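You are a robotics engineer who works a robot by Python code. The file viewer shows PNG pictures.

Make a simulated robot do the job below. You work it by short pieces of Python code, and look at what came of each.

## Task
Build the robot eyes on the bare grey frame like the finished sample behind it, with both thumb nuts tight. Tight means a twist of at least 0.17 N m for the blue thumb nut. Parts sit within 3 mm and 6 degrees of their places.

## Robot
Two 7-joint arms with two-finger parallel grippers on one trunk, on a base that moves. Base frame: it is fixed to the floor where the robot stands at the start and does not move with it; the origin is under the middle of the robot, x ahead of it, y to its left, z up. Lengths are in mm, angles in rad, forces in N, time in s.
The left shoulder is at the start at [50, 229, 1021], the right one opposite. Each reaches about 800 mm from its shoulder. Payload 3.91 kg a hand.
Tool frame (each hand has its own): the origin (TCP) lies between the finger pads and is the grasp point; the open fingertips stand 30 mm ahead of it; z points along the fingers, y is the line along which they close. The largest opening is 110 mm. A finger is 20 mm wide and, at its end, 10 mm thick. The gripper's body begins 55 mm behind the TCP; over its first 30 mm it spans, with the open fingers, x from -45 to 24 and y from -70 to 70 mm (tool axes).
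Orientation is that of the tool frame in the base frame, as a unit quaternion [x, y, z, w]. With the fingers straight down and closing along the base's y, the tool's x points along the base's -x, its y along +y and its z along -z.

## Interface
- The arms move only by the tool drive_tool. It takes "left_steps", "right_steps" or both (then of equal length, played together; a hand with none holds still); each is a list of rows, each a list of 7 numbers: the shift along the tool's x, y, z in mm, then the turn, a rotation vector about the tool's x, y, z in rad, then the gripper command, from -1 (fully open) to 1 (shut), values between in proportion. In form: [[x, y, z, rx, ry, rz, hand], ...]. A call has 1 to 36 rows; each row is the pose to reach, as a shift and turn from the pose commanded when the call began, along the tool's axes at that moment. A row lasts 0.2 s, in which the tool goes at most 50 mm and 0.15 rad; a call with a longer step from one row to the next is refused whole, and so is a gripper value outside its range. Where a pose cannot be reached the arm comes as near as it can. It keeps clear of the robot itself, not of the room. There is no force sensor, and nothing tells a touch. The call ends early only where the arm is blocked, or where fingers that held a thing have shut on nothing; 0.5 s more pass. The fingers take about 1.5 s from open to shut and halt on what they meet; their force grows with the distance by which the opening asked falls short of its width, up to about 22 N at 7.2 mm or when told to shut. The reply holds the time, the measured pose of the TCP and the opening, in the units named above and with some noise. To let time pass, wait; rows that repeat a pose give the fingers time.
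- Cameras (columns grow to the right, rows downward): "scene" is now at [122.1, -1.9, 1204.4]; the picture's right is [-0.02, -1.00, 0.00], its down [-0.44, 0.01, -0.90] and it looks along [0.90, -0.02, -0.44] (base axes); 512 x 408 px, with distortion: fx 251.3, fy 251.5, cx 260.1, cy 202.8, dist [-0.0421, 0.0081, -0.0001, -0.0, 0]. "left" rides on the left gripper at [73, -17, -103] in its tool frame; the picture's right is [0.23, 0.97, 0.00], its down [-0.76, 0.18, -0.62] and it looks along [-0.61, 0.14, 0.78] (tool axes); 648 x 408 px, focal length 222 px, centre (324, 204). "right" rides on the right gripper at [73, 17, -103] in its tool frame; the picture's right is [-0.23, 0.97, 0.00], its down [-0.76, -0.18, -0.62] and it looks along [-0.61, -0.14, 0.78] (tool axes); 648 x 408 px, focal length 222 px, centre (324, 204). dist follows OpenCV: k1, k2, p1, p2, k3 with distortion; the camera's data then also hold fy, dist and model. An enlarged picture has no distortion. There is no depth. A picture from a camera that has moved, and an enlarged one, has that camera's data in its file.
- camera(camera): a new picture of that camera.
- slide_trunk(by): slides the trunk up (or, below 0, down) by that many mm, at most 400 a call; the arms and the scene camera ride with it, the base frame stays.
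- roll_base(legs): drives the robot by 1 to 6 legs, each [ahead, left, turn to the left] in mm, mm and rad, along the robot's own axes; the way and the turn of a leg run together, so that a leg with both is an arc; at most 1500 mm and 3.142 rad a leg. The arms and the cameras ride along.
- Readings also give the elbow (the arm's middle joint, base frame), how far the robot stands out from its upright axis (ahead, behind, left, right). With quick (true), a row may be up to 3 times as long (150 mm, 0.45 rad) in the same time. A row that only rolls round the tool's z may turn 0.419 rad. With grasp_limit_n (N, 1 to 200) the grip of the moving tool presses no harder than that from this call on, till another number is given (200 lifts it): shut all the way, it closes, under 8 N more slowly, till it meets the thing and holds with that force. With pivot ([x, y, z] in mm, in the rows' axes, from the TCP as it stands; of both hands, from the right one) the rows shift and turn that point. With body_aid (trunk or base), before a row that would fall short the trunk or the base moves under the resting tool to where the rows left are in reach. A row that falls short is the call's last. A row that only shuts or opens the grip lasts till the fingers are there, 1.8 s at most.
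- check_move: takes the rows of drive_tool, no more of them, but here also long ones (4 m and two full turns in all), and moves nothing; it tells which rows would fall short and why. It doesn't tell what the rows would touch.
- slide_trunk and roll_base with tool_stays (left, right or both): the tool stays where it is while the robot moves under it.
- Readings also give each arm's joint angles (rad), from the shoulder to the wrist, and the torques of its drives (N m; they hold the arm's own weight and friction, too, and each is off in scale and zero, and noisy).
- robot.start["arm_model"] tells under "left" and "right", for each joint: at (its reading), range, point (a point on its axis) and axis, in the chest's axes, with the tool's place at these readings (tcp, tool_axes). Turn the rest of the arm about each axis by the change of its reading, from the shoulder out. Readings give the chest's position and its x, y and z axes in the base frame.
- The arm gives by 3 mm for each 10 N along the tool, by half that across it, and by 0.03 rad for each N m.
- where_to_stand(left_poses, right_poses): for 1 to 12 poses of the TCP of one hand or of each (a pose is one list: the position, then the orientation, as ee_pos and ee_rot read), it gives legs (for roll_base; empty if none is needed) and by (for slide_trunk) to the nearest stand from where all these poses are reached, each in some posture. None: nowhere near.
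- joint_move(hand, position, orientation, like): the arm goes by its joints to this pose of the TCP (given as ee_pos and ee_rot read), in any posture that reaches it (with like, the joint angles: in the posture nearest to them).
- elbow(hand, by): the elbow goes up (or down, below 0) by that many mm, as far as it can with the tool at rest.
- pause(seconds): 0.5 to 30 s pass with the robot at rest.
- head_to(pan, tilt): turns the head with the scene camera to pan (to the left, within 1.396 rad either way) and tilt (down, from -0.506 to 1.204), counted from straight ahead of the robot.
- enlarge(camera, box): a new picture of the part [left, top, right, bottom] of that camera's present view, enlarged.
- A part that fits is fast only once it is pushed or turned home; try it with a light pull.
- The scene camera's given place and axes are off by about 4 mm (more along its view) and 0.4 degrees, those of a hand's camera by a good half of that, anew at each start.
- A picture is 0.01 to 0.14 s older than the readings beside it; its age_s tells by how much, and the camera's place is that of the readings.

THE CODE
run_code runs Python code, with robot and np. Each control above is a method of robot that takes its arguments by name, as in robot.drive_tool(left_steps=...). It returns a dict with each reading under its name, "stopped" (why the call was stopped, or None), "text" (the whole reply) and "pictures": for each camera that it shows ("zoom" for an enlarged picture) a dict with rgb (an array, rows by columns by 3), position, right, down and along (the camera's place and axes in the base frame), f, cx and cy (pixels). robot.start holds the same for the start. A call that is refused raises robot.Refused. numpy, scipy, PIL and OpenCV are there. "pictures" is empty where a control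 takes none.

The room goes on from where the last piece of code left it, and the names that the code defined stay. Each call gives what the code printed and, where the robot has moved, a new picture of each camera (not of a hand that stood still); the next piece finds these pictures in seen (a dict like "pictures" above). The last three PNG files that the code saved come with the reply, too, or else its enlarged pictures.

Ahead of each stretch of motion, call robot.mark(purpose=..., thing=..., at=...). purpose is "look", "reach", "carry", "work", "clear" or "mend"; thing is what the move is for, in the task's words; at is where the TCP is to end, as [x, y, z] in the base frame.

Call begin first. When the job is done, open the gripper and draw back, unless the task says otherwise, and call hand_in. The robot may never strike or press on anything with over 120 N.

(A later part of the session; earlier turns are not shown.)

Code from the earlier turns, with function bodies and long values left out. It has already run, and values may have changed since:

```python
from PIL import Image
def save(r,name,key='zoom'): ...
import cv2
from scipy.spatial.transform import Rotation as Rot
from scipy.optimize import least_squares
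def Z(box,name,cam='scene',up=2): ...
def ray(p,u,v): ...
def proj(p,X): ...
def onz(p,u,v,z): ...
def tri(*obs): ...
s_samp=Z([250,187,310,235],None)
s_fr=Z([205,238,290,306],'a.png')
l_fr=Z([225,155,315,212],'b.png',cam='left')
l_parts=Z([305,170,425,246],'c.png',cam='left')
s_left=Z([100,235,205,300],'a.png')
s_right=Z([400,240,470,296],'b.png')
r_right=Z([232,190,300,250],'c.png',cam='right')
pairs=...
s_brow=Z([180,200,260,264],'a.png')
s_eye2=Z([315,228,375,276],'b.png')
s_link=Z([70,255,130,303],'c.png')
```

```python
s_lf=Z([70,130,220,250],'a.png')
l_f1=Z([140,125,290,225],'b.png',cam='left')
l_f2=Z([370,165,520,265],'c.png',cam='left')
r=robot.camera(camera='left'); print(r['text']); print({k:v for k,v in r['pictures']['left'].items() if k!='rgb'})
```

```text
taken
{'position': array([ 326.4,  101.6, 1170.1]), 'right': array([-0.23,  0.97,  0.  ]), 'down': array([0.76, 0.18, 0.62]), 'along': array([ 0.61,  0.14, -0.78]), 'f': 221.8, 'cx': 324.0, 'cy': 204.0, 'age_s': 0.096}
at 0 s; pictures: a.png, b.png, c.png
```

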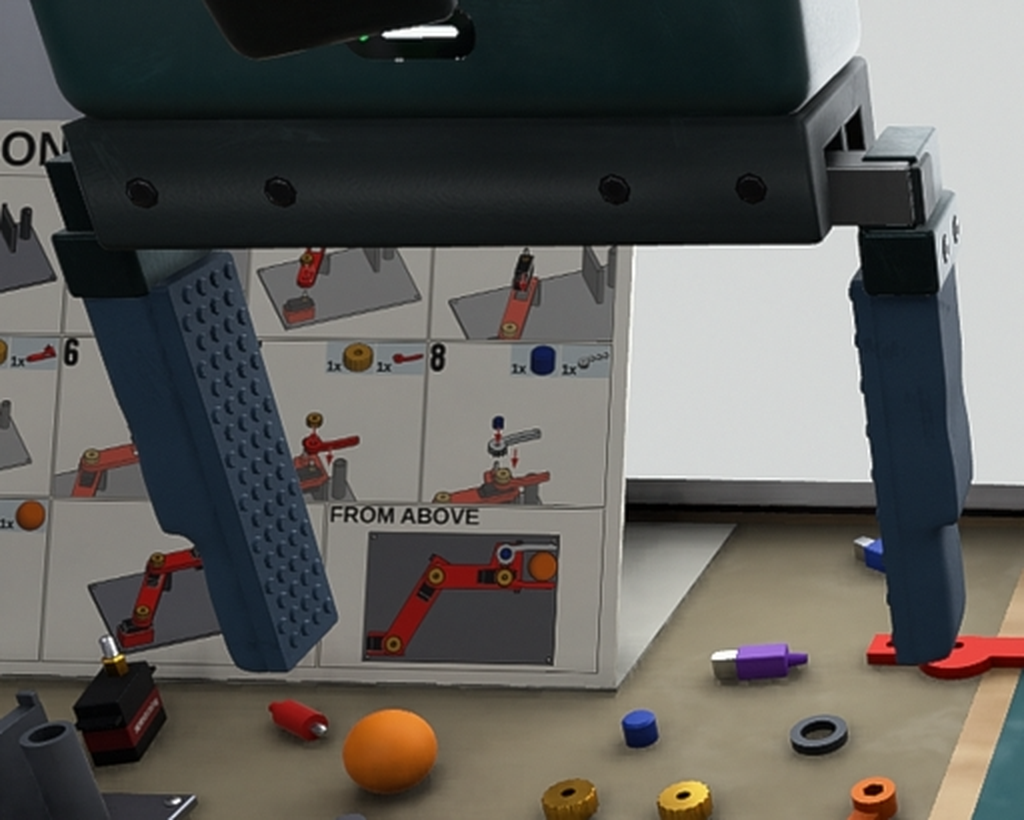

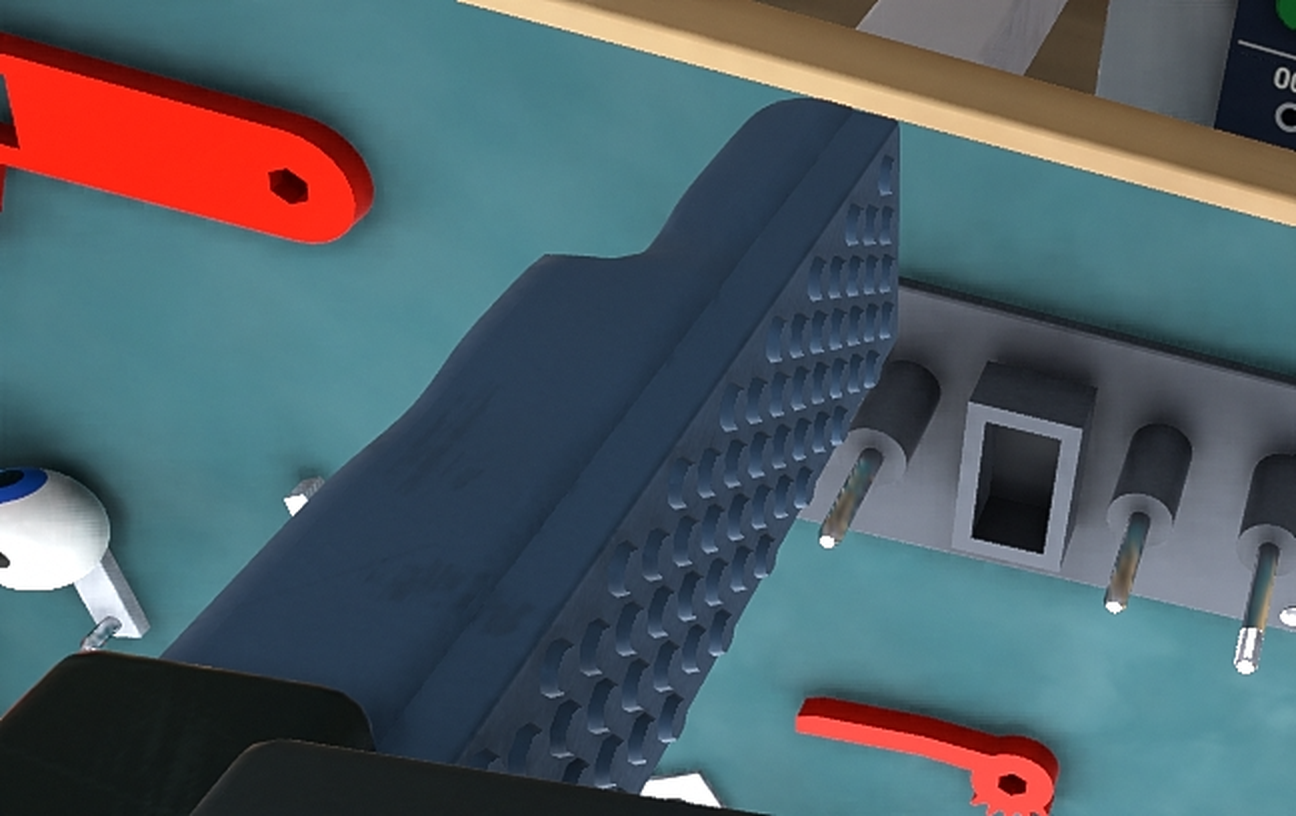

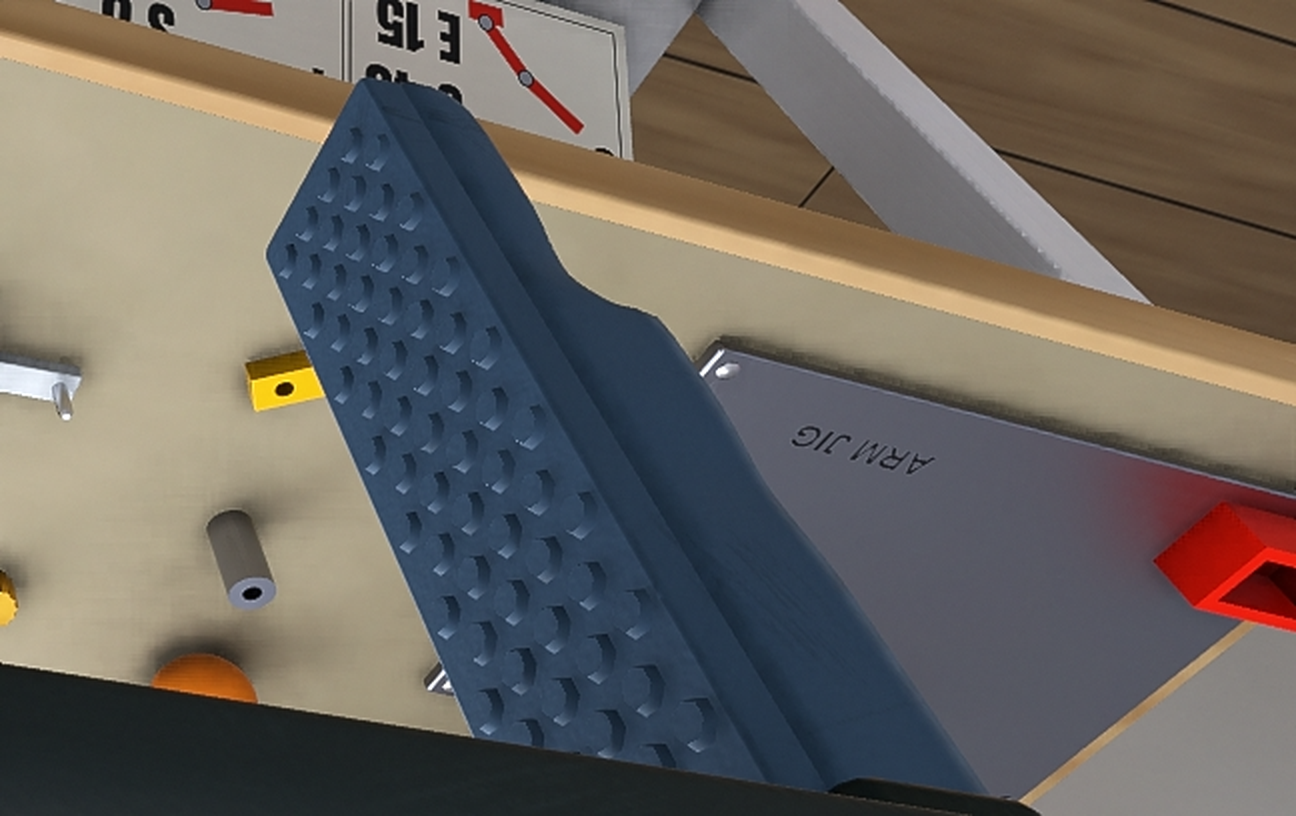

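```python
np.set_printoptions(precision=3,suppress=True,linewidth=160)
def camR(p): return np.array([p['right'],p['down'],p['along']],float).T
def orth(M):
    u,s,vt=np.linalg.svd(M); return u@vt
st=robot.start
NOM={}
for h in('left','right'):
    Rt=Rot.from_quat(st[h+'_ee_rot']).as_matrix(); p=st['pictures'][h]
    print(h,Rt.T@(p['position']-np.array(st[h+'_ee_pos'])),'\n',np.round(Rt.T@camR(p),4))
# nominal (mirror-symmetric) mounts
al=np.array([-0.6076,0.1427,0.7814]); al/=np.linalg.norm(al)
ri=np.array([al[1],-al[0],0]); ri/=np.linalg.norm(ri); dn=np.cross(al,ri)
NOM['left']=(np.array([73,-17,-103.]),np.array([ri,dn,al]).T)
al2=al*[1,-1,1]; ri2=ri*[-1,1,1]; NOM['right']=(np.array([73,17,-103.]),np.array([ri2,np.cross(al2,ri2),al2]).T)
print(NOM)
def intool(p,h,M=None):
    t,R=(M or NOM)[h]; q=dict(p); q['position']=t; q['right'],q['down'],q['along']=R.T; return q
for p,pts in((l_f1,[((10,-55,30),(898,121)),((-10,-55,30),(898,330))]),(l_f2,[((10,55,30),(364,79)),((-10,55,30),(266,254))])):
    q=intool(p,'left')
    for X,uv in pts:
        o,d=ray(q,*uv); print(X,proj(q,X),uv,o+d*(30-o[2])/d[2])
r_f1=Z([128,165,278,265],'a.png',cam='right')
r_f2=Z([358,125,508,225],'b.png',cam='right')
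s_back=Z([265,180,345,244],'c.png')
```

```text
left [  73.2  -15.1 -101.8] 
 [[ 0.229 -0.76  -0.608]
 [ 0.974  0.179  0.143]
 [-0.    -0.624  0.781]]
right [  74.4     17.106 -102.966] 
 [[-0.229 -0.761 -0.607]
 [ 0.974 -0.178 -0.144]
 [ 0.001 -0.624  0.781]]
{'left': (array([  73.,  -17., -103.]), array([[ 0.229, -0.761, -0.608],
       [ 0.974,  0.179,  0.143],
       [ 0.   , -0.624,  0.781]])), 'right': (array([  73.,   17., -103.]), array([[-0.229, -0.761, -0.608],
       [ 0.974, -0.179, -0.143],
       [ 0.   , -0.624,  0.781]]))}
(10, -55, 30) [857.303  90.551] (898, 121) [  8.254 -51.972  30.   ]
(-10, -55, 30) [857.224 320.633] (898, 330) [-10.12  -51.721  30.   ]
(10, 55, 30) [321.619  54.443] (364, 79) [ 8.618 59.589 30.   ]
(-10, 55, 30) [222.555 241.161] (266, 254) [-10.442  59.475  30.   ]
at 0 s; pictures: a.png, b.png, c.png
```

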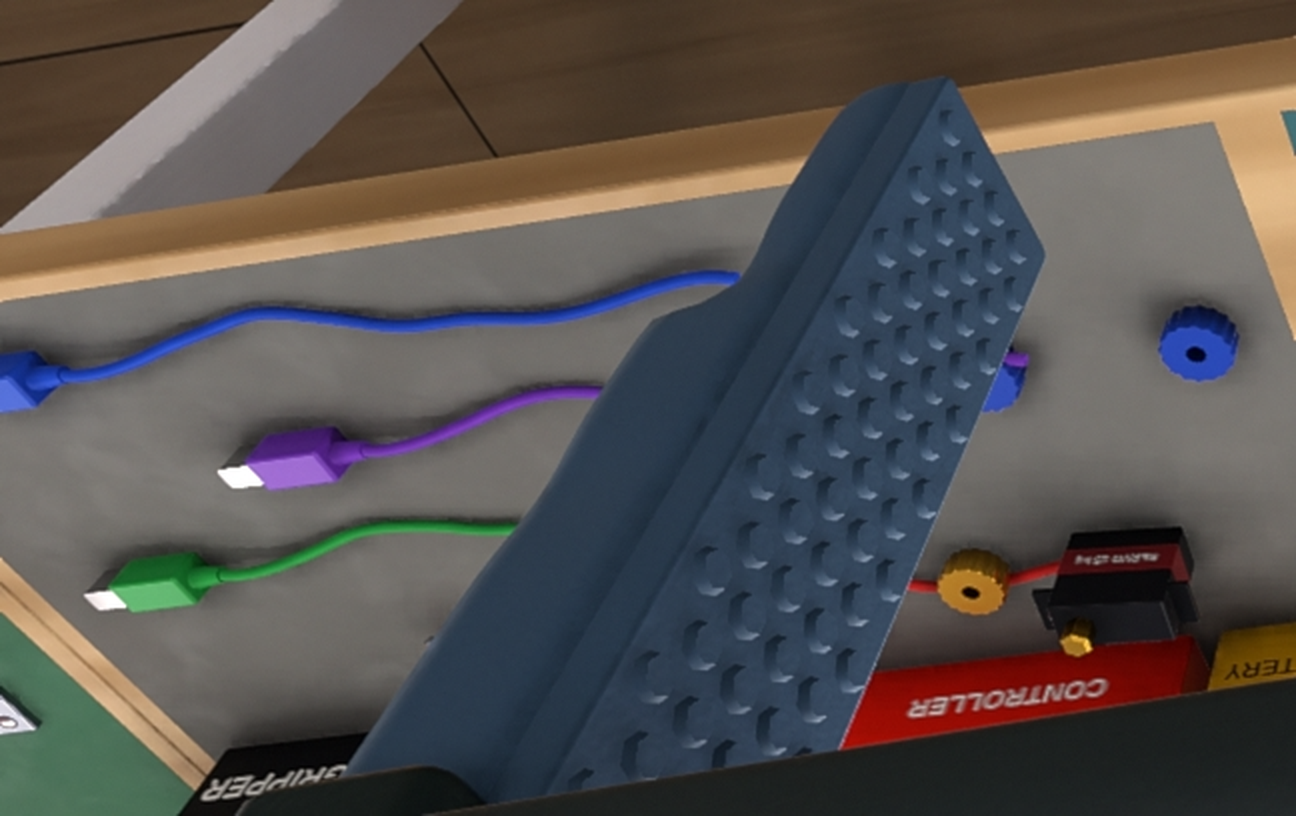

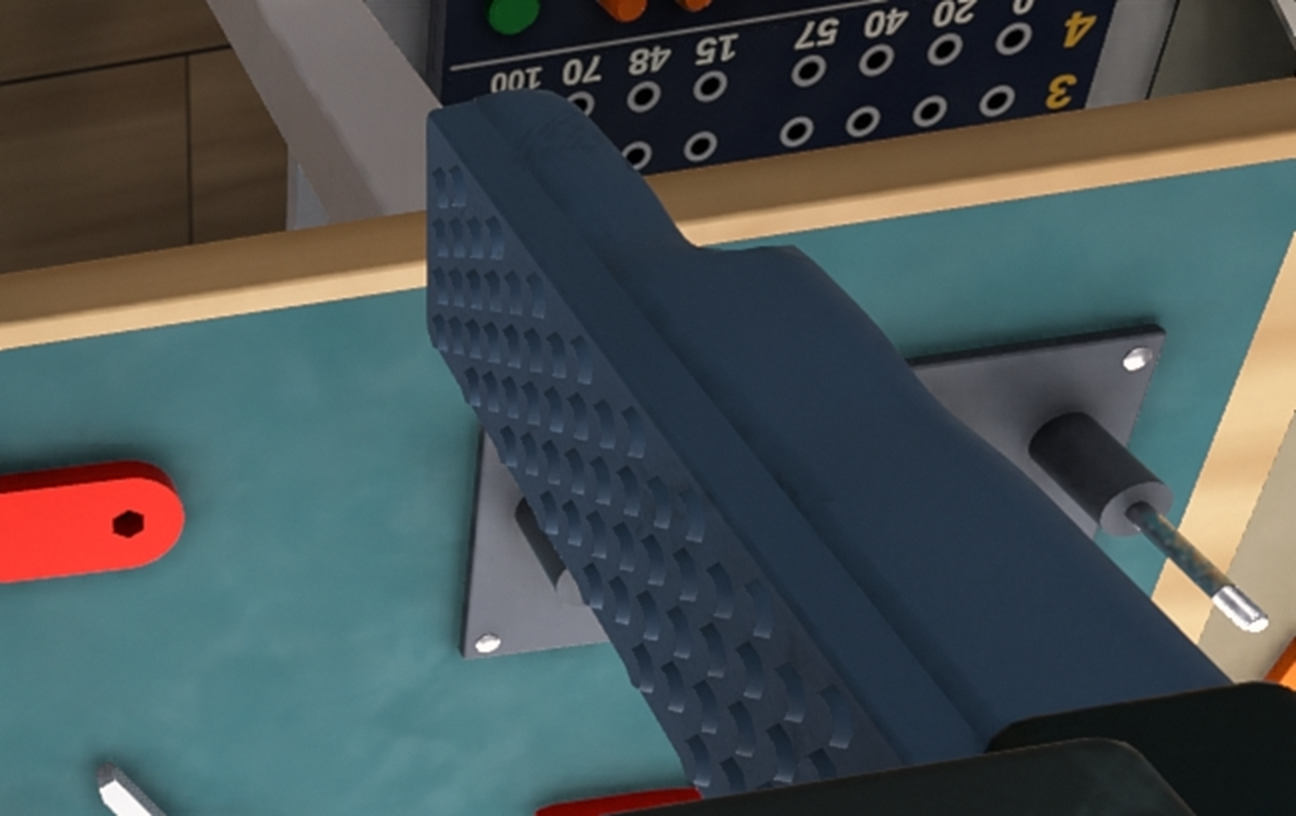

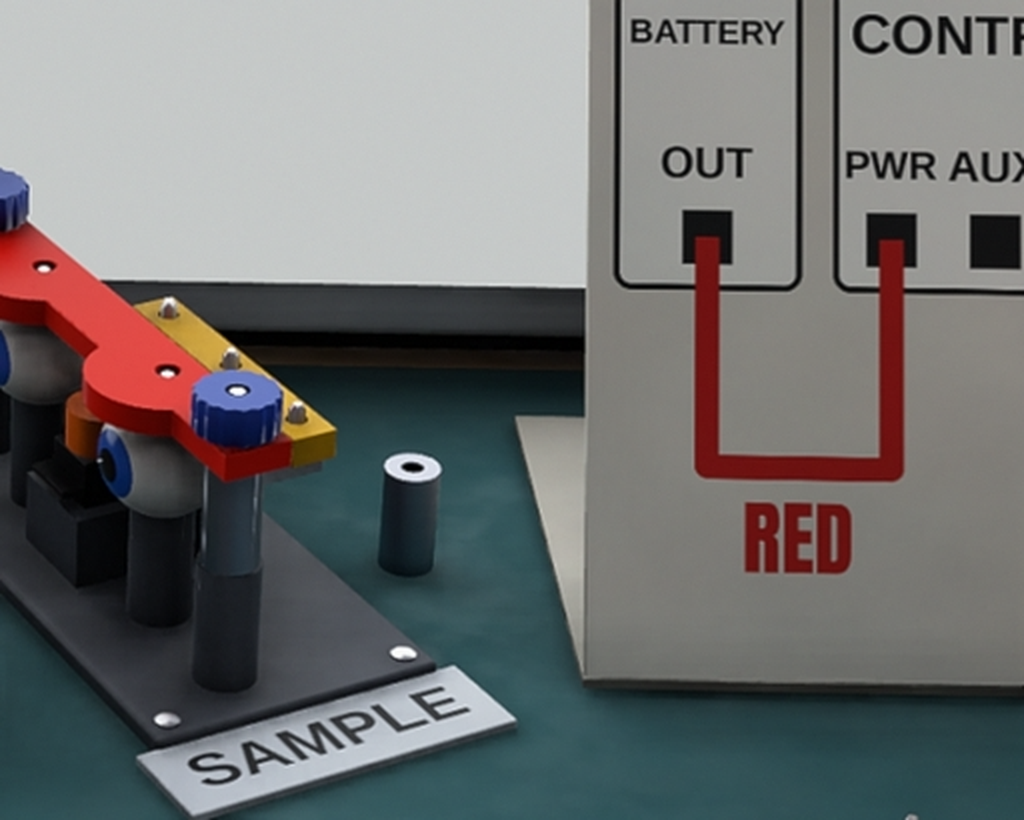

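```python
open('lib.py','w').write('')
# ---- stations: one per camera per standstill
ST={}   # name -> dict(cam, pos, R, width)  (tool pose for hands, given camera pose for scene)
OBS=[]  # (station, point, normalised x, y, sigma)
def station(name,cam,r,p=None):
    if cam=='scene': ST[name]=dict(cam=cam,pos=np.array(p['position'],float),R=orth(camR(p)))
    else: ST[name]=dict(cam=cam,pos=np.array(r[cam+'_ee_pos'],float),R=Rot.from_quat(r[cam+'_ee_rot']).as_matrix(),w=r[cam+'_grip_width'])
def ob(stn,p,pts,sig=1.5):
    up=p.get('up',1)
    for k,(u,v) in pts.items():
        OBS[:]=[o for o in OBS if not(o[0]==stn and o[1]==k)]
        OBS.append((stn,k,(u/up-p['cx'])/p['f'],(v/up-p['cy'])/p['f'],np.hypot(sig/up/p['f'],0.0002)))
station('s0','scene',st,st['pictures']['scene']); station('l0','left',st); station('r0','right',st)
ob('s0',s_fr,dict(pLL=(149,191),pL=(324,242),pR=(667,251),pRR=(842,208),scNL=(97,590),scNR=(894,613),scFR=(884,375),oNL=(423,491),oNR=(568,496),oFL=(448,332),oFR=(584,336),iNL=(450,474),iNR=(545,477),iFL=(467,347),iFR=(558,350),jaw=(513,112)))
ob('l0',l_fr,dict(pLL=(909,740),pL=(678,635),pR=(176,520),scNL=(1083,310),scFL=(991,652),oNL=(622,323),oNR=(424,275),oFL=(582,573),oFR=(394,532),iNL=(586,343),iNR=(454,311),iFL=(555,543),iFR=(428,514)))
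ob('l0',l_f1,dict(armhex=(288,187),jaw=(1012,784)))
ob('r0',r_f2,dict(scNL=(1138,358),scFR=(487,643),pLL=(1256,623),armhex=(128,523)))
ob('s0',s_left,dict(horn_hex=(952,206),horn_pin=(886,264),eye1=(555,367),eye1_pin=(415,396),sp1=(198,256),link1=(150,473),brass1=(680,214),brass2=(515,210)))
ob('l0',l_parts,dict(horn_hex=(120,662),horn_pin=(196,581),eye1=(583,491),eye1_pin=(741,494),sp1=(986,727),link1=(1028,458),brass1=(444,710),brass2=(634,750)))
ob('s0',s_right,dict(nut1=(277,624),shaft=(410,188),brass3=(591,316),sv_bNL=(219,376),sv_bNR=(419,390),sv_tNL=(263,241),sv_tNR=(471,255)))
ob('r0',r_right,dict(nut1=(704,250),shaft=(505,735),brass3=(329,648),sv_bNL=(681,539),sv_bNR=(497,548),sv_tNL=(648,662),sv_tNR=(455,671)))
# finger corners: name 'F<hand><sx><sy>@station'
ob('l0',l_f1,{'F+-@l0':(898,121),'F--@l0':(898,330)},4); ob('l0',l_f2,{'F++@l0':(364,79),'F-+@l0':(266,254)},4)
ob('r0',r_f1,{'F+-@r0':(947,76),'F--@r0':(1045,252)},4); ob('r0',r_f2,{'F++@r0':(428,113),'F-+@r0':(428,328)},4)
ob('s0',s_lf,{'F++@l0':(286,671),'F-+@l0':(338,618)},2)
MOUNT={h:NOM[h] for h in NOM}; PT={}; POSE={}
def BA(extra=None,verbose=True,sp=0.5,sr=0.0012):
    sn=list(ST); cnt={}
    for o in OBS:
        if o[1][0]!='F': cnt[o[1]]=cnt.get(o[1],0)+1
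    pn=[k for k in cnt if cnt[k]>1]
    obs=[o for o in OBS if o[1][0]=='F' or o[1] in pn]
    def cams(x):
        m={h:(NOM[h][0]+x[6*i:6*i+3],NOM[h][1]@Rot.from_rotvec(x[6*i+3:6*i+6]).as_matrix()) for i,h in enumerate(('left','right'))}
        m['scene']=(x[12:15],Rot.from_rotvec(x[15:18]).as_matrix())
        T={};C={}
        dR=Rot.from_rotvec(x[21:21+6*len(sn)].reshape(-1,6)[:,3:]).as_matrix()
        for i,s in enumerate(sn):
            S=ST[s]; t=S['pos']+x[21+6*i:24+6*i]; R=dR[i]@S['R']; T[s]=(t,R)
            C[s]=(t+R@m[S['cam']][0],R@m[S['cam']][1])
        return m,T,C
    n0=21+6*len(sn); x0=np.zeros(n0+3*len(pn)); x0[18:21]=[9.4,0.6,29.6]
    m,T,C=cams(x0)
    for j,k in enumerate(pn):
        A=np.zeros((3,3));b=np.zeros(3)
        for o in obs:
            if o[1]==k:
                d=C[o[0]][1]@[o[2],o[3],1]; d/=np.linalg.norm(d); M=np.eye(3)-np.outer(d,d);A+=M;b+=M@C[o[0]][0]
        x0[n0+3*j:n0+3*j+3]=np.linalg.solve(A,b)
    def res(x,det=False):
        m,T,C=cams(x); P={k:x[n0+3*j:n0+3*j+3] for j,k in enumerate(pn)}
        r=[]
        for s,k,u,v,sg in obs:
            if k[0]=='F':
                h=k[4:]; X=T[h][0]+T[h][1]@[x[18]*(1 if k[1]=='+' else -1),(ST[h]['w']/2+x[19])*(1 if k[2]=='+' else -1),x[20]]
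            else: X=P[k]
            c=C[s][1].T@(X-C[s][0]); r+=[(c[0]/c[2]-u)/sg,(c[1]/c[2]-v)/sg]
        if det: return np.array(r).reshape(-1,2),m,T,C,P
        r+=list(x[:12]/np.tile([2.5]*3+[0.004]*3,2))+list(x[12:18]/[4,4,6,.007,.007,.007])+list((x[18:21]-[9.4,0.6,29.6])/[.5,.4,.4])
        for i,s in enumerate(sn): r+=list(x[21+6*i:27+6*i]/([ST[s].get('sp',sp)]*3+[ST[s].get('sr',sr)]*3))
        if extra: r+=list(extra(P))
        return np.array(r)
    sol=least_squares(res,x0,x_scale='jac',loss='soft_l1',f_scale=2)
    e,m,T,C,P=res(sol.x,True)
    MOUNT.update(m); PT.update({k:v.copy() for k,v in P.items()}); POSE.update({s:(T[s],C[s]) for s in sn})
    if verbose:
        sd=np.sqrt(np.diag(np.linalg.inv(sol.jac.T@sol.jac)))
        print('left',sol.x[:3],np.degrees(sol.x[3:6]),'sd',sd[:3],np.degrees(sd[3:6]));print('right',sol.x[6:9],np.degrees(sol.x[9:12]),'sd',sd[6:9]);print('scene',sol.x[12:15],np.degrees(sol.x[15:18]),'sd',sd[12:15],'finger',sol.x[18:21],'rms',e.std())
        print('bad',[(o[0],o[1],np.round(a,1)) for o,a in zip(obs,e) if np.abs(a).max()>2.5])
    return sol
def at(p,stn):
    q=dict(p); q['position'],R=POSE[stn][1]; q['right'],q['down'],q['along']=R.T; return q
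def ex(P):
    r=[]
    def same(keys,s):
        z=[P[k][2] for k in keys if k in P]
        if len(z)>1: r.extend((np.array(z)-np.mean(z))/s)
    same(['brass1','brass2','brass3'],.2); same(['oNL','oNR','oFL','oFR','iNL','iNR','iFL','iFR'],.2); same(['pL','pR'],.1); same(['pLL','pRR'],.1); same(['scNL','scNR','scFL','scFR'],.2)
    same(['sv_bNL','sv_bNR'],.2);same(['sv_tNL','sv_tNR'],.2);same(['nut1','nut2'],.2);same(['sp1','sp2'],.2)
    return r
BA(ex)
for k,v in PT.items(): print(k,v)
```

```text
left [ 1.186 -3.747 -0.618] [-0.038 -0.064  0.089] sd [0.593 0.468 0.951] [0.165 0.135 0.111]
right [0.759 1.602 0.499] [-0.069  0.107 -0.022] sd [0.605 0.553 0.918]
scene [ 4.034 -0.576  4.718] [-0.091  0.115  0.111] sd [1.302 1.338 1.481] finger [ 9.448  0.804 29.6  ] rms 0.310725432968915
bad []
pLL [629.107  89.782 812.633]
pL [626.674  53.949 801.04 ]
pR [622.061 -17.681 801.04 ]
scNL [604.804 104.386 726.717]
scFR [667.999 -69.54  726.674]
oNL [610.556  34.259 747.252]
oNR [608.664   3.698 747.216]
oFL [661.002  31.257 747.234]
oFR [659.419   0.55  747.196]
iNL [615.556  28.925 747.236]
iNR [614.252   8.534 747.236]
iFL [655.796  26.603 747.244]
iFR [654.514   6.036 747.235]
jaw [766.585  19.196 730.369]
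armhex [ 594.367 -174.578  730.15 ]
horn_hex [772.033 176.119 730.467]
horn_pin [730.715 187.329 738.974]
eye1 [671.636 267.877 749.265]
eye1_pin [672.144 309.966 739.057]
sp1 [724.276 394.638 750.776]
link1 [653.481 379.557 728.518]
brass1 [770.76  264.908 729.887]
brass2 [774.21  320.002 729.887]
nut1 [ 595.576 -428.067  730.871]
shaft [ 680.659 -497.765  763.92 ]
brass3 [ 680.798 -546.537  729.888]
sv_bNL [ 675.45  -467.298  720.508]
sv_bNR [ 669.62  -505.81   720.521]
sv_tNL [ 675.685 -467.003  755.143]
sv_tNR [ 669.638 -505.843  755.175]
at 0 s; pictures: none, as the robot has not moved
```

```python
np.set_printoptions(precision=1,suppress=True,linewidth=160)
def show(p,stn,d):
    q=at(p,stn); out={}
    for k,(u,v,z) in d.items(): out[k]=onz(q,u,v,z); print(k,out[k])
    return out
show(s_brow,'s0',dict(b1=(262,319,728),b2=(387,321,728),b3=(639,327,728),b4=(765,330,728),cNL=(214,337,728),cFL=(230,301,728),cNR=(807,350,728),cFR=(812,313,728),cNRb=(805,372,720),ring=(121,485,726),servoB=(952,491,720),servoB2=(898,420,720)))
show(s_eye2,'s0',dict(eye2=(477,361,749.5),eye2pin=(359,270,739),chart=(500,110,720),arm2hex=(970,405,730),white=(70,600,720)))
show(s_link,'s0',dict(l1=(767,323,728),l2=(518,405,728),l3=(255,492,728),c1=(829,279,728),c2=(838,329,728),c3=(180,545,728),c4=(183,489,728),c3b=(198,585,720)))
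show(s_right,'s0',dict(nut2=(669,632,731),nL=(196,615,731),nR=(350,645,731),ctrl_b=(755,225,720),ctrl_bl=(160,210,720),ctrl_t=(820,73,750),sv_tFL=(228,183,755.5),tabR=(496,289,749),tabL=(219,270,749)))
show(s_back,'s0',dict(sp2=(412,467,751),sp2b=(407,575,720),chartNL=(584,685,720),chartfoot=(516,417,721),sNR=(166,719,726.7),sFR=(403,653,726.7),sRR=(238,390,812.6),sR=(167,373,801),sL=(44,268,801)))
show(s_fr,'s0',dict(pRR=(842,208,812.6),scNR=(894,613,726.7)))
q=at(s_samp,'s0')
o=show(s_samp,'s0',dict(LL=(240,126,812.6),RR=(574,402,812.6),L=(315,238,801),R=(480,379,801),scNL=(115,468,726.7),scFR=(796,754,726.7)))
for z in (778,780,782,784): print(z,[onz(q,*uv,z) for uv in((483,283),(565,349),(654,421))])
sc=dict(st['pictures']['scene']); q=at(sc,'s0')
for x in (840,880,920):
    o,d=ray(q,312,164); print('chart top',o+d*(x-o[0])/d[0])
```

```text
b1 [907.9 193.5 728. ]
b2 [906.  157.8 728. ]
b3 [901.  86. 728.]
b4 [898.5  50.3 728. ]
cNL [898.5 205.1 728. ]
cFL [918.  204.5 728. ]
cNR [887.6  38.1 728. ]
cFR [907.4  37.4 728. ]
cNRb [888.9  38.9 720. ]
ring [828.7 215.4 726. ]
servoB [829.5  -2.2 720. ]
servoB2 [863.8  12.5 720. ]
eye2 [ 723.7 -265.9  749.5]
eye2pin [ 765.6 -258.9  739. ]
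chart [ 846.4 -314.7  720. ]
arm2hex [ 734.3 -362.2  730. ]
white [ 696.8 -190.5  720. ]
l1 [654.1 380.  728. ]
l2 [635.8 411.1 728. ]
l3 [617.3 442.2 728. ]
c1 [664.6 374.8 728. ]
c2 [652.4 367.4 728. ]
c3 [606.2 447.  728. ]
c4 [618.2 454.  728. ]
c3b [605.8 446.5 720. ]
nut2 [ 591.8 -499.2  731. ]
nL [ 598.  -414.2  731. ]
nR [ 590.  -438.2  731. ]
ctrl_b [ 721.5 -614.8  720. ]
ctrl_bl [ 729.8 -486.5  720. ]
ctrl_t [ 736.2 -629.6  750. ]
sv_tFL [ 693.9 -470.4  755.5]
tabR [ 667.  -511.1  749. ]
tabL [ 674.2 -458.6  749. ]
sp2 [ 920.6 -159.4  751. ]
sp2b [ 912.3 -158.7  720. ]
chartNL [ 854.1 -198.1  720. ]
chartfoot [1004.2 -207.2  721. ]
sNR [830.6 -81.9 726.7]
sFR [ 860.9 -149.3  726.7]
sRR [853.6 -99.8 812.6]
sR [885.3 -84.6 801. ]
sL [950.6 -54.9 801. ]
pRR [620.7 -53.8 812.6]
scNR [594.2 -65.  726.7]
LL [983.7 -40.  812.6]
RR [853.5 -99.7 812.6]
L [950.8 -54.9 801. ]
R [885.3 -84.7 801. ]
scNL [984.1 -11.9 726.7]
scFR [ 860.8 -149.4  726.7]
778 [array([974.3, -93.8, 778. ]), array([ 942.1, -108.7,  778. ]), array([ 909.2, -123.8,  778. ])]
780 [array([970.3, -93.4, 780. ]), array([ 938.3, -108.2,  780. ]), array([ 905.5, -123.3,  780. ])]
782 [array([966.3, -93. , 782. ]), array([ 934.5, -107.7,  782. ]), array([ 901.8, -122.7,  782. ])]
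784 [array([962.3, -92.6, 784. ]), array([ 930.6, -107.2,  784. ]), array([ 898.1, -122.2,  784. ])]
chart top [ 840.  -176.   975.3]
chart top [ 880.  -185.5  962.5]
chart top [ 920.  -195.   949.8]
at 0 s; pictures: none, as the robot has not moved
```

```python
a=Z([300,0,560,160],'a.png',cam='right')
b=Z([0,170,260,400],'b.png',cam='right')
c=Z([230,60,470,200],'c.png',cam='left')
R0=at(dict(st['pictures']['right']),'r0'); L0=at(dict(st['pictures']['left']),'l0'); S0=at(sc,'s0')
print('leg foot',onz(R0,372,96,0),onz(L0,280,85,0),'leg2',onz(R0,211,126,0), 'leg3',onz(L0,430,133,0))
print('table edge',onz(S0,250,308,720),onz(S0,480,315,720),onz(S0,20,297,720))
```

```text
leg foot [582.9 -41.8   0. ] [582.8 -57.7   0. ] leg2 [ 536.  -879.6    0. ] leg3 [631.9 753.8   0. ]
table edge [543.2   8.7 720. ] [ 502.7 -523.7  720. ] [580.6 589.2 720. ]
at 0 s; pictures: a.png, b.png, c.png
```

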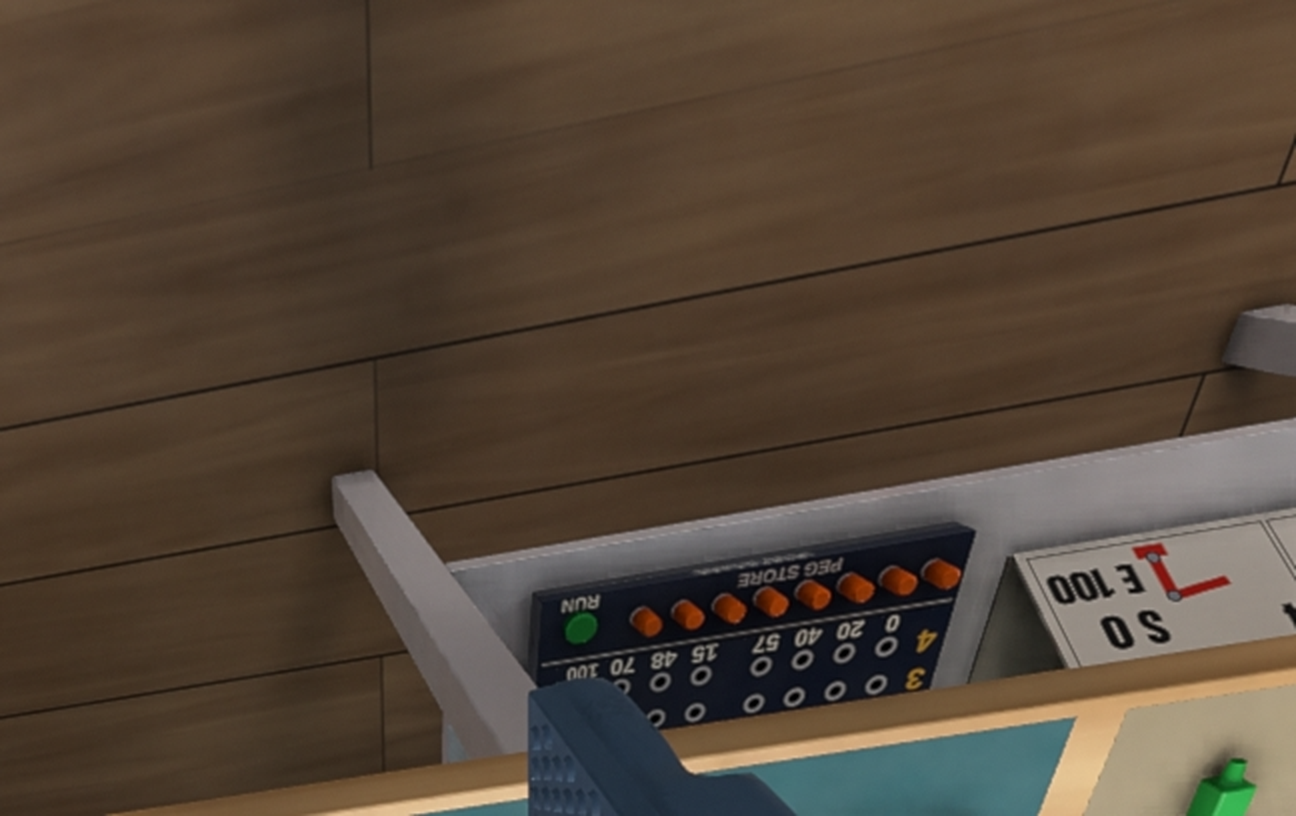

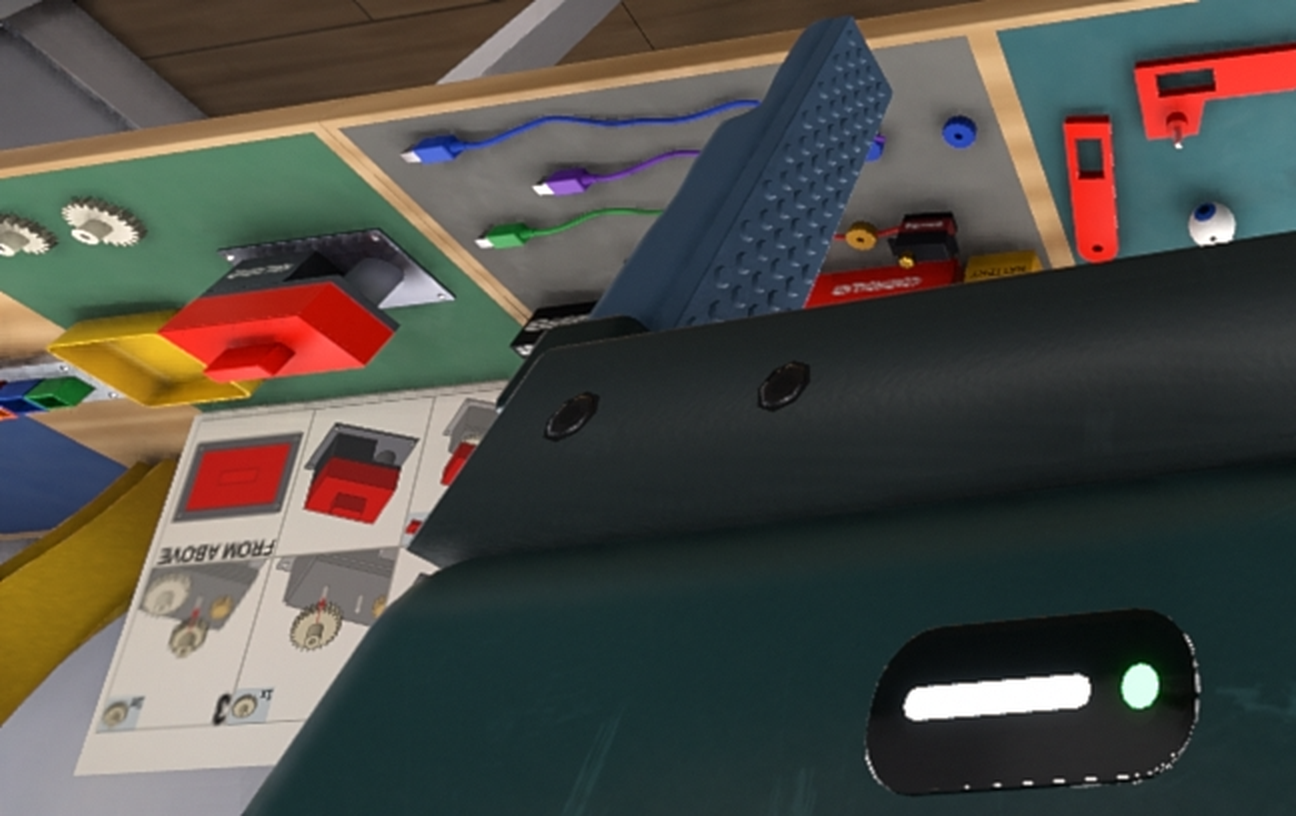

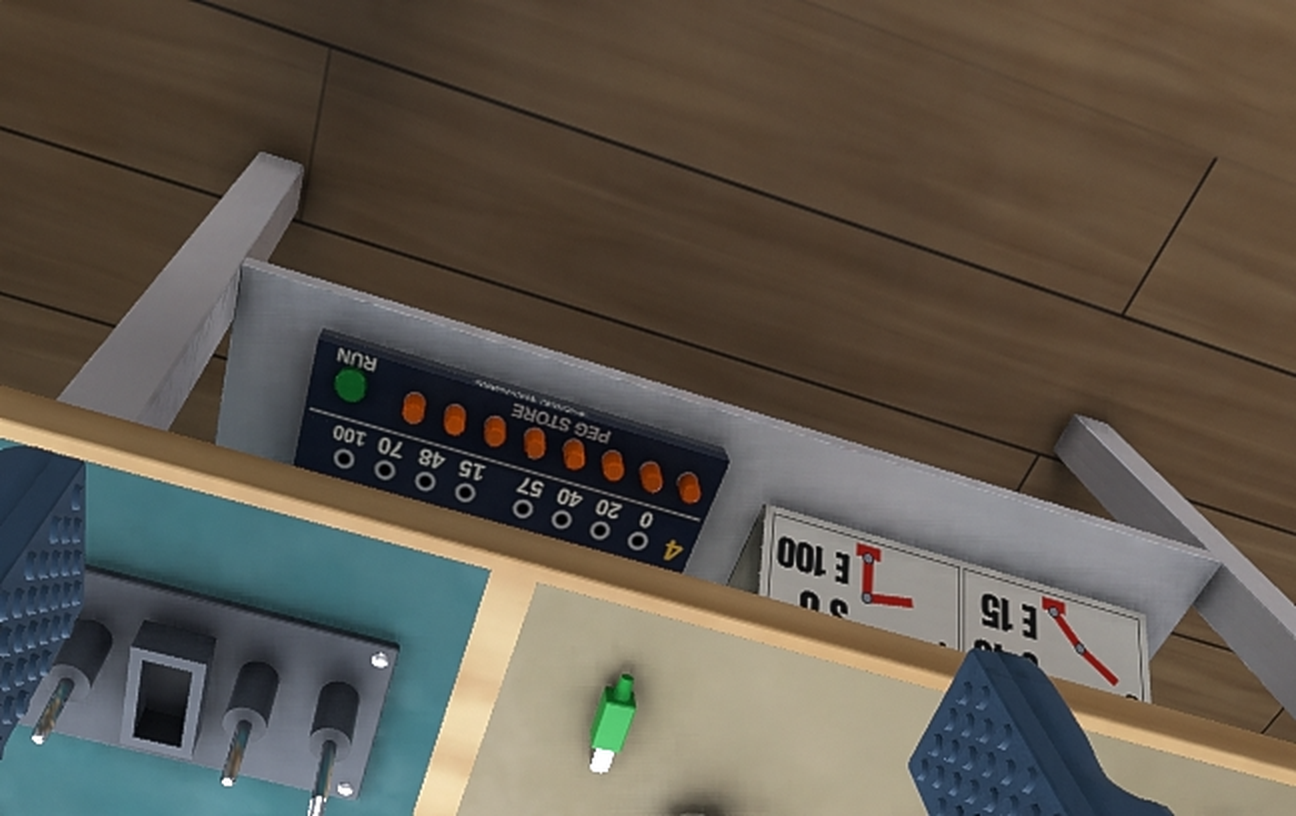

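```python
AM={h:{k:np.array(v,float) for k,v in st['arm_model'][h].items()} for h in('left','right')}
def rod(a,t):
    K=np.array([[0,-a[2],a[1]],[a[2],0,-a[0]],[-a[1],a[0],0]]); return np.eye(3)+np.sin(t)*K+(1-np.cos(t))*K@K
def fk(h,q):
    m=AM[h]; R=np.eye(3); t=np.zeros(3); P=[];A=[]
    for i in range(7):
        a=m['axis'][i]/np.linalg.norm(m['axis'][i]); p=m['point'][i]
        P.append(R@p+t);A.append(R@a)
        Ri=rod(a,q[i]-m['at'][i]); t=t+R@(p-Ri@p); R=R@Ri
    return R@m['tcp']+t,R@m['tool_axes'].T,np.array(P),np.array(A)
def ik(h,q0,p,R,n=60,k=0.02):
    q=np.array(q0,float); lo,hi=AM[h]['range'].T; lo=lo+.03; hi=hi-.03
    for it in range(n):
        x,Rc,P,A=fk(h,q)
        e=np.r_[(p-x)/300,Rot.from_matrix(R@Rc.T).as_rotvec()]
        if np.linalg.norm(e)<3e-4: break
        J=np.vstack([np.cross(A,x-P).T/300,A.T]); w=np.ones(7)
        for _ in range(3):
            Jw=J*w; dq=Jw.T@np.linalg.solve(Jw@Jw.T+1e-3*np.eye(6),e)
            bad=((q<=lo+1e-6)&(dq<0))|((q>=hi-1e-6)&(dq>0))
            if not bad.any(): break
            w[bad]=0
        q=np.clip(q+dq*min(1,.3/max(abs(dq).max(),1e-9)),lo,hi)
    return q,np.linalg.norm(e[:3])*300,np.linalg.norm(e[3:])
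RD=np.diag([-1.,1,-1])
def ori(yaw,tilt=0):
    # yaw (deg): 0 = camera towards the robot; tilt>0 leans the wrist to the camera's side
    return Rot.from_euler('z',yaw,degrees=True).as_matrix()@Rot.from_euler('y',-tilt,degrees=True).as_matrix()@RD
def follow(h,q,poses,chest,hd=0,pr=True):
    Rc=Rot.from_euler('z',hd).as_matrix(); out=[]
    for name,p,R in poses:
        x,R0_,_,_=fk(h,q); p1=Rc.T@(np.array(p,float)-chest); R1=Rc.T@R; rv=Rot.from_matrix(R1@R0_.T).as_rotvec()
        n=int(max(np.linalg.norm(p1-x)/30,np.linalg.norm(rv)/.12))+1; w=0
        for i in range(1,n+1):
            q,e,er=ik(h,q,x+(p1-x)*i/n,Rot.from_rotvec(rv*i/n).as_matrix()@R0_); w=max(w,e)
        if pr: print('%-10s'%name,np.round(q,2).tolist(),'err %.1f %.1f'%(e,w),'elbow',Rc@fk(h,q)[2][3]+chest)
        out.append(w)
    return q,out
m=AM['right']; print(np.linalg.norm(m['point'][3]-m['point'][1]),np.linalg.norm(m['point'][5]-m['point'][3]))
FY=-3.4
Rp=[('servo',(684,-488,770),ori(81)),('put',(635,17,778),ori(FY)),('eye2',(724,-266,757),ori(10)),('put',(622,-18,800),ori(FY)),('sp2',(915,-153,770),ori(-83,12)),('put',(620,-54,812),ori(-83,12)),('nut',(595,-428,752),ori(0)),('put',(620,-54,835),ori(60)),('turn',(620,-54,835),ori(-120)),('put',(629,90,835),ori(60)),('turn',(629,90,835),ori(-120))]
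Lp=[('horn',(772,176,752),ori(-15)),('put',(625,18,790),ori(180+FY)),('eye1',(672,268,757),ori(90)),('put',(627,54,800),ori(FY)),('link',(636,411,752),ori(30-90)),('put',(667,16,800),ori(FY-90)),('sp1',(724,395,765),ori(0)),('put',(629,90,812),ori(0)),('brow',(903,122,752),ori(-94)),('put',(625,18,825),ori(-94))]
for ch in ([270,0,1021],[290,-30,960]):
    print(ch)
    follow('right',st['right_joint angles'],Rp,np.array(ch,float))
    follow('left',st['left_joint angles'],Lp,np.array(ch,float))
def P7(p,R): return [float(v) for v in p]+[float(v) for v in Rot.from_matrix(R).as_quat()]
print(robot.where_to_stand(right_poses=[P7(p,R) for n,p,R in Rp],left_poses=[P7(p,R) for n,p,R in Lp])['text'])
```

```text
310.5942208090807 300.7176250238752
[270, 0, 1021]
servo      [1.92, 0.96, -2.54, 2.0, -2.11, 1.03, -2.97] err 137.4 137.4 elbow [ 501.6 -476.1 1070.5]
put        [1.75, 0.18, -1.92, 1.83, -1.48, 1.22, -1.48] err 0.0 0.0 elbow [ 624.6 -266.1 1068.8]
eye2       [1.78, 0.9, -2.09, 1.79, -1.51, 1.2, -2.47] err 0.0 0.0 elbow [ 522.8 -461.9 1054.6]
put        [1.81, 0.3, -1.92, 1.97, -1.46, 1.23, -1.47] err 0.0 0.0 elbow [ 614.5 -302.5 1087. ]
sp2        [1.56, -0.01, -2.04, 0.42, -1.35, 1.43, -1.27] err 0.1 0.1 elbow [ 629.7 -209.3 1007.3]
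put        [1.94, 0.25, -2.01, 1.99, -1.38, 1.34, -0.07] err 0.0 0.0 elbow [ 607.5 -288.5 1122.3]
nut        [2.19, 1.64, -2.43, 2.06, -1.72, 1.37, -2.69] err 0.0 0.0 elbow [ 322.6 -539.1 1004.3]
put        [2.01, 0.39, -2.01, 2.06, -1.31, 1.17, -2.66] err 0.0 0.0 elbow [ 589.  -330.9 1138.2]
turn       [2.34, 0.17, -2.34, 2.06, -0.98, 0.81, 0.29] err 0.0 0.1 elbow [ 551.5 -268.6 1224.2]
put        [1.88, -0.04, -1.86, 1.65, -1.27, 1.27, -2.6] err 0.0 0.0 elbow [ 616.1 -198.3 1109.6]
turn       [2.23, -0.21, -2.19, 1.65, -0.8, 0.92, 0.32] err 0.0 0.1 elbow [ 564.9 -149.7 1194.8]
horn       [1.44, 0.65, -1.64, 1.56, -1.67, 1.43, -2.48] err 0.0 0.0 elbow [576.9 400.3 987.1]
put        [2.71, -0.37, -2.54, 2.18, -2.83, -0.32, -2.79] err 61.0 108.0 elbow [ 453.2  105.9 1273.2]
eye1       [2.91, -0.37, -2.54, 2.48, -2.83, 0.12, -2.97] err 239.8 239.8 elbow [ 402.   105.9 1294.2]
put        [2.38, -0.37, 2.54, 2.48, -1.6, -1.04, -1.79] err 204.0 491.4 elbow [ 534.2  127.1 1221.6]
link       [2.04, -0.16, 2.35, 1.96, -1.85, -0.79, -2.55] err 0.0 0.0 elbow [ 601.3  195.  1148.3]
put        [1.42, -0.37, 2.54, 0.06, -2.83, -1.71, -1.28] err 194.7 194.7 elbow [607.4 127.1 961.8]
sp1        [1.44, 0.37, 2.54, 0.06, -2.49, -1.65, -0.41] err 121.1 121.1 elbow [600.6 351.  967.4]
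put        [1.45, -0.37, 2.54, 0.06, -2.83, -1.82, 0.33] err 206.3 206.3 elbow [608.7 127.1 968.2]
brow       [1.46, -0.2, 2.54, 0.06, -2.55, -1.43, -1.48] err 9.3 16.7 elbow [622.7 179.2 971.9]
put        [1.58, -0.37, 2.54, 0.06, -2.72, -1.88, -1.22] err 196.5 196.5 elbow [ 613.1  127.1 1006.1]
[290, -30, 960]
servo      [2.19, 0.93, -2.54, 2.21, -1.85, 1.21, -2.97] err 144.0 144.0 elbow [ 507.4 -500.7 1060.2]
put        [2.0, 0.07, -1.95, 1.83, -1.21, 1.15, -1.48] err 0.0 0.0 elbow [ 625.2 -260.7 1083. ]
eye2       [2.03, 0.85, -2.2, 1.91, -1.37, 1.23, -2.38] err 0.0 0.0 elbow [ 539.  -481.9 1044.9]
put        [2.07, 0.18, -1.94, 1.96, -1.18, 1.16, -1.47] err 0.0 0.0 elbow [ 613.7 -297.  1101.8]
sp2        [1.78, 0.01, -2.25, 0.68, -1.09, 1.43, -1.14] err 0.0 0.0 elbow [ 646.  -246.1 1011.7]
put        [2.29, 0.09, -2.09, 1.97, -1.01, 1.18, -0.17] err 0.0 0.0 elbow [ 580.9 -268.3 1155.9]
nut        [2.51, 1.74, -2.5, 2.22, -1.68, 1.66, -2.59] err 0.0 0.0 elbow [ 329.2 -566.5  917.9]
put        [2.2, 0.3, -1.96, 2.04, -1.08, 1.18, -2.67] err 0.0 0.0 elbow [ 588.7 -333.9 1130.3]
turn       [2.69, -0.06, -2.43, 2.04, -0.37, 0.75, -0.09] err 0.0 0.0 elbow [ 487.5 -227.8 1231.6]
put        [2.64, -0.37, -2.35, 1.64, -0.09, 0.88, 2.97] err 16.5 16.5 elbow [ 489.6 -133.3 1201.4]
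turn       [2.14, -0.15, -1.89, 1.58, -0.97, 1.22, 0.48] err 0.0 0.0 elbow [ 599.4 -194.4 1118.1]
horn       [1.53, 0.78, -1.58, 1.7, -1.6, 1.54, -2.48] err 0.0 0.0 elbow [574.5 402.5 951.1]
put        [2.91, -0.37, -2.54, 2.21, -2.83, -0.49, -2.78] err 44.7 111.2 elbow [ 421.9   75.9 1233.2]
eye1       [2.94, -0.37, -2.54, 2.48, -2.83, -0.26, -2.97] err 244.2 244.2 elbow [ 413.9   75.9 1235.5]
put        [2.61, -0.37, 2.54, 2.48, -1.88, -0.99, -1.57] err 175.4 416.5 elbow [ 503.6   97.1 1203.6]
link       [2.32, 0.0, 2.37, 1.99, -2.24, -0.71, -2.4] err 0.0 0.0 elbow [ 576.2  214.1 1161.2]
put        [2.24, -0.37, 2.54, 1.59, -2.16, -1.37, -2.37] err 196.0 196.0 elbow [ 580.8   97.1 1127.7]
sp1        [2.0, -0.24, 2.11, 1.71, -1.97, -1.12, -1.25] err 0.0 0.0 elbow [ 621.3  140.8 1078.3]
put        [2.55, -0.37, 2.54, 2.22, -2.09, -1.07, -1.19] err 145.4 145.4 elbow [ 517.1   97.1 1194. ]
brow       [1.87, -0.37, 2.54, 0.81, -2.4, -1.24, -1.79] err 6.2 33.2 elbow [ 625.    97.1 1029.9]
put        [2.59, -0.37, 2.54, 2.24, -2.07, -1.16, -2.85] err 200.1 200.1 elbow [ 508.7   97.1 1200.1]
legs: None
by: None
at 0 s; pictures: scene
```

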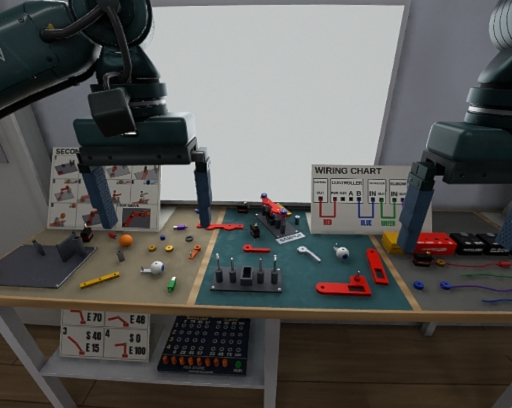

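```python
robot.mark(purpose='look',thing='bare grey frame and the floor ahead',at=st['right_ee_pos'])
r=robot.head_to(pan=0.0,tilt=0.98); print(r['text']); last=r
```

```text
t: 1.4
left_ee_pos: [399.6, 116.7, 1068.3]
left_ee_rot: [0.0, 1.0, 0.0, 0.0]
left_grip_width: 110.0
left_joint angles: [1.998, 0.55, -1.351, 1.681, -1.131, 1.948, -1.881]
left_joint torques: [12.19, 0.29, 4.97, -2.05, 0.05, -0.03, 0.16]
left_elbow: [297.8, 376.3, 1140.5]
right_ee_pos: [346.3, -231.0, 1064.9]
right_ee_rot: [0.0, 1.0, 0.001, 0.0]
right_grip_width: 109.9
right_joint angles: [2.065, 0.942, -1.354, 1.939, -1.033, 2.011, -1.988]
right_joint torques: [9.49, -2.94, 5.2, -1.65, 0.07, 0.09, -0.03]
right_elbow: [220.5, -467.3, 1117.7]
trunk travel left (down, up): [-241.0, 262.0]
robot x, y, heading: [1.7, -0.7, -0.001]
stands out: [445.0, 295.0, 440.0, 534.0]
chest position: [-0.1, 0.4, 1020.7]
chest axes: [[1.0, 0.0, 0.0], [0.0, 1.0, 0.0], [0.0, 0.0, 1.0]]
head pan, tilt: [0.0, 0.979]
at 1 s; pictures: scene
```

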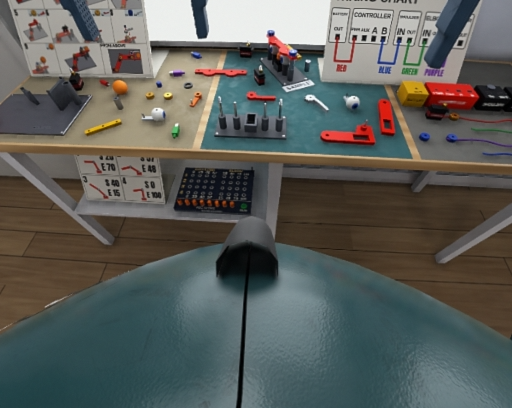

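```python
print({k:v for k,v in seen['scene'].items() if k!='rgb'})
robot.mark(purpose='reach',thing='servo',at=[684,-488,770])
r=robot.roll_base(legs=[[200,0,0]]); print(r['text']); last=r; r1=r
for h in('left','right'):
    p=r['pictures'].get(h) or robot.camera(camera=h)['pictures'][h]
    Rt=Rot.from_quat(r[h+'_ee_rot']).as_matrix()
    print(h,Rt.T@(p['position']-np.array(r[h+'_ee_pos'])),np.round(Rot.from_matrix(orth(NOM[h][1].T@Rt.T@camR(p))).as_rotvec()*1000,1))
```

```text
{'position': array([ 100.9,    0. , 1160.6]), 'right': array([ 0., -1.,  0.]), 'down': array([-0.8, -0. , -0.6]), 'along': array([ 0.6,  0. , -0.8]), 'f': 251.3, 'cx': 260.1, 'cy': 202.8, 'fy': 251.5, 'dist': array([-0.,  0., -0., -0.,  0.]), 'model': 'radial', 'age_s': 0.073}
t: 3.2
left_ee_pos: [598.1, 118.5, 1067.6]
left_ee_rot: [-0.001, 1.0, 0.0, -0.001]
left_grip_width: 110.0
left_joint angles: [1.998, 0.55, -1.351, 1.681, -1.131, 1.948, -1.881]
left_joint torques: [12.35, 0.45, 4.88, -2.08, 0.0, -0.03, 0.19]
left_elbow: [495.0, 374.1, 1138.6]
right_ee_pos: [545.0, -231.0, 1065.4]
right_ee_rot: [-0.001, 1.0, 0.001, 0.0]
right_grip_width: 109.9
right_joint angles: [2.065, 0.942, -1.354, 1.939, -1.033, 2.011, -1.988]
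right_joint torques: [9.63, -2.42, 5.02, -1.54, 0.09, 0.02, -0.06]
right_elbow: [421.6, -469.8, 1120.2]
trunk travel left (down, up): [-241.0, 262.0]
robot x, y, heading: [199.2, 3.2, 0.001]
stands out: [445.0, 295.0, 440.0, 534.0]
chest position: [198.6, 1.3, 1021.3]
chest axes: [[1.0, 0.0018, -0.0003], [-0.0018, 1.0, 0.0], [0.0003, 0.0, 1.0]]
head pan, tilt: [0.0, 0.979]
left [  73.5  -17.3 -101.8] [-1.1 -1.7 -1. ]
right [  72.5   19.1 -103. ] [-0.9 -1.6 -3.9]
at 3 s; pictures: scene, right, left
```

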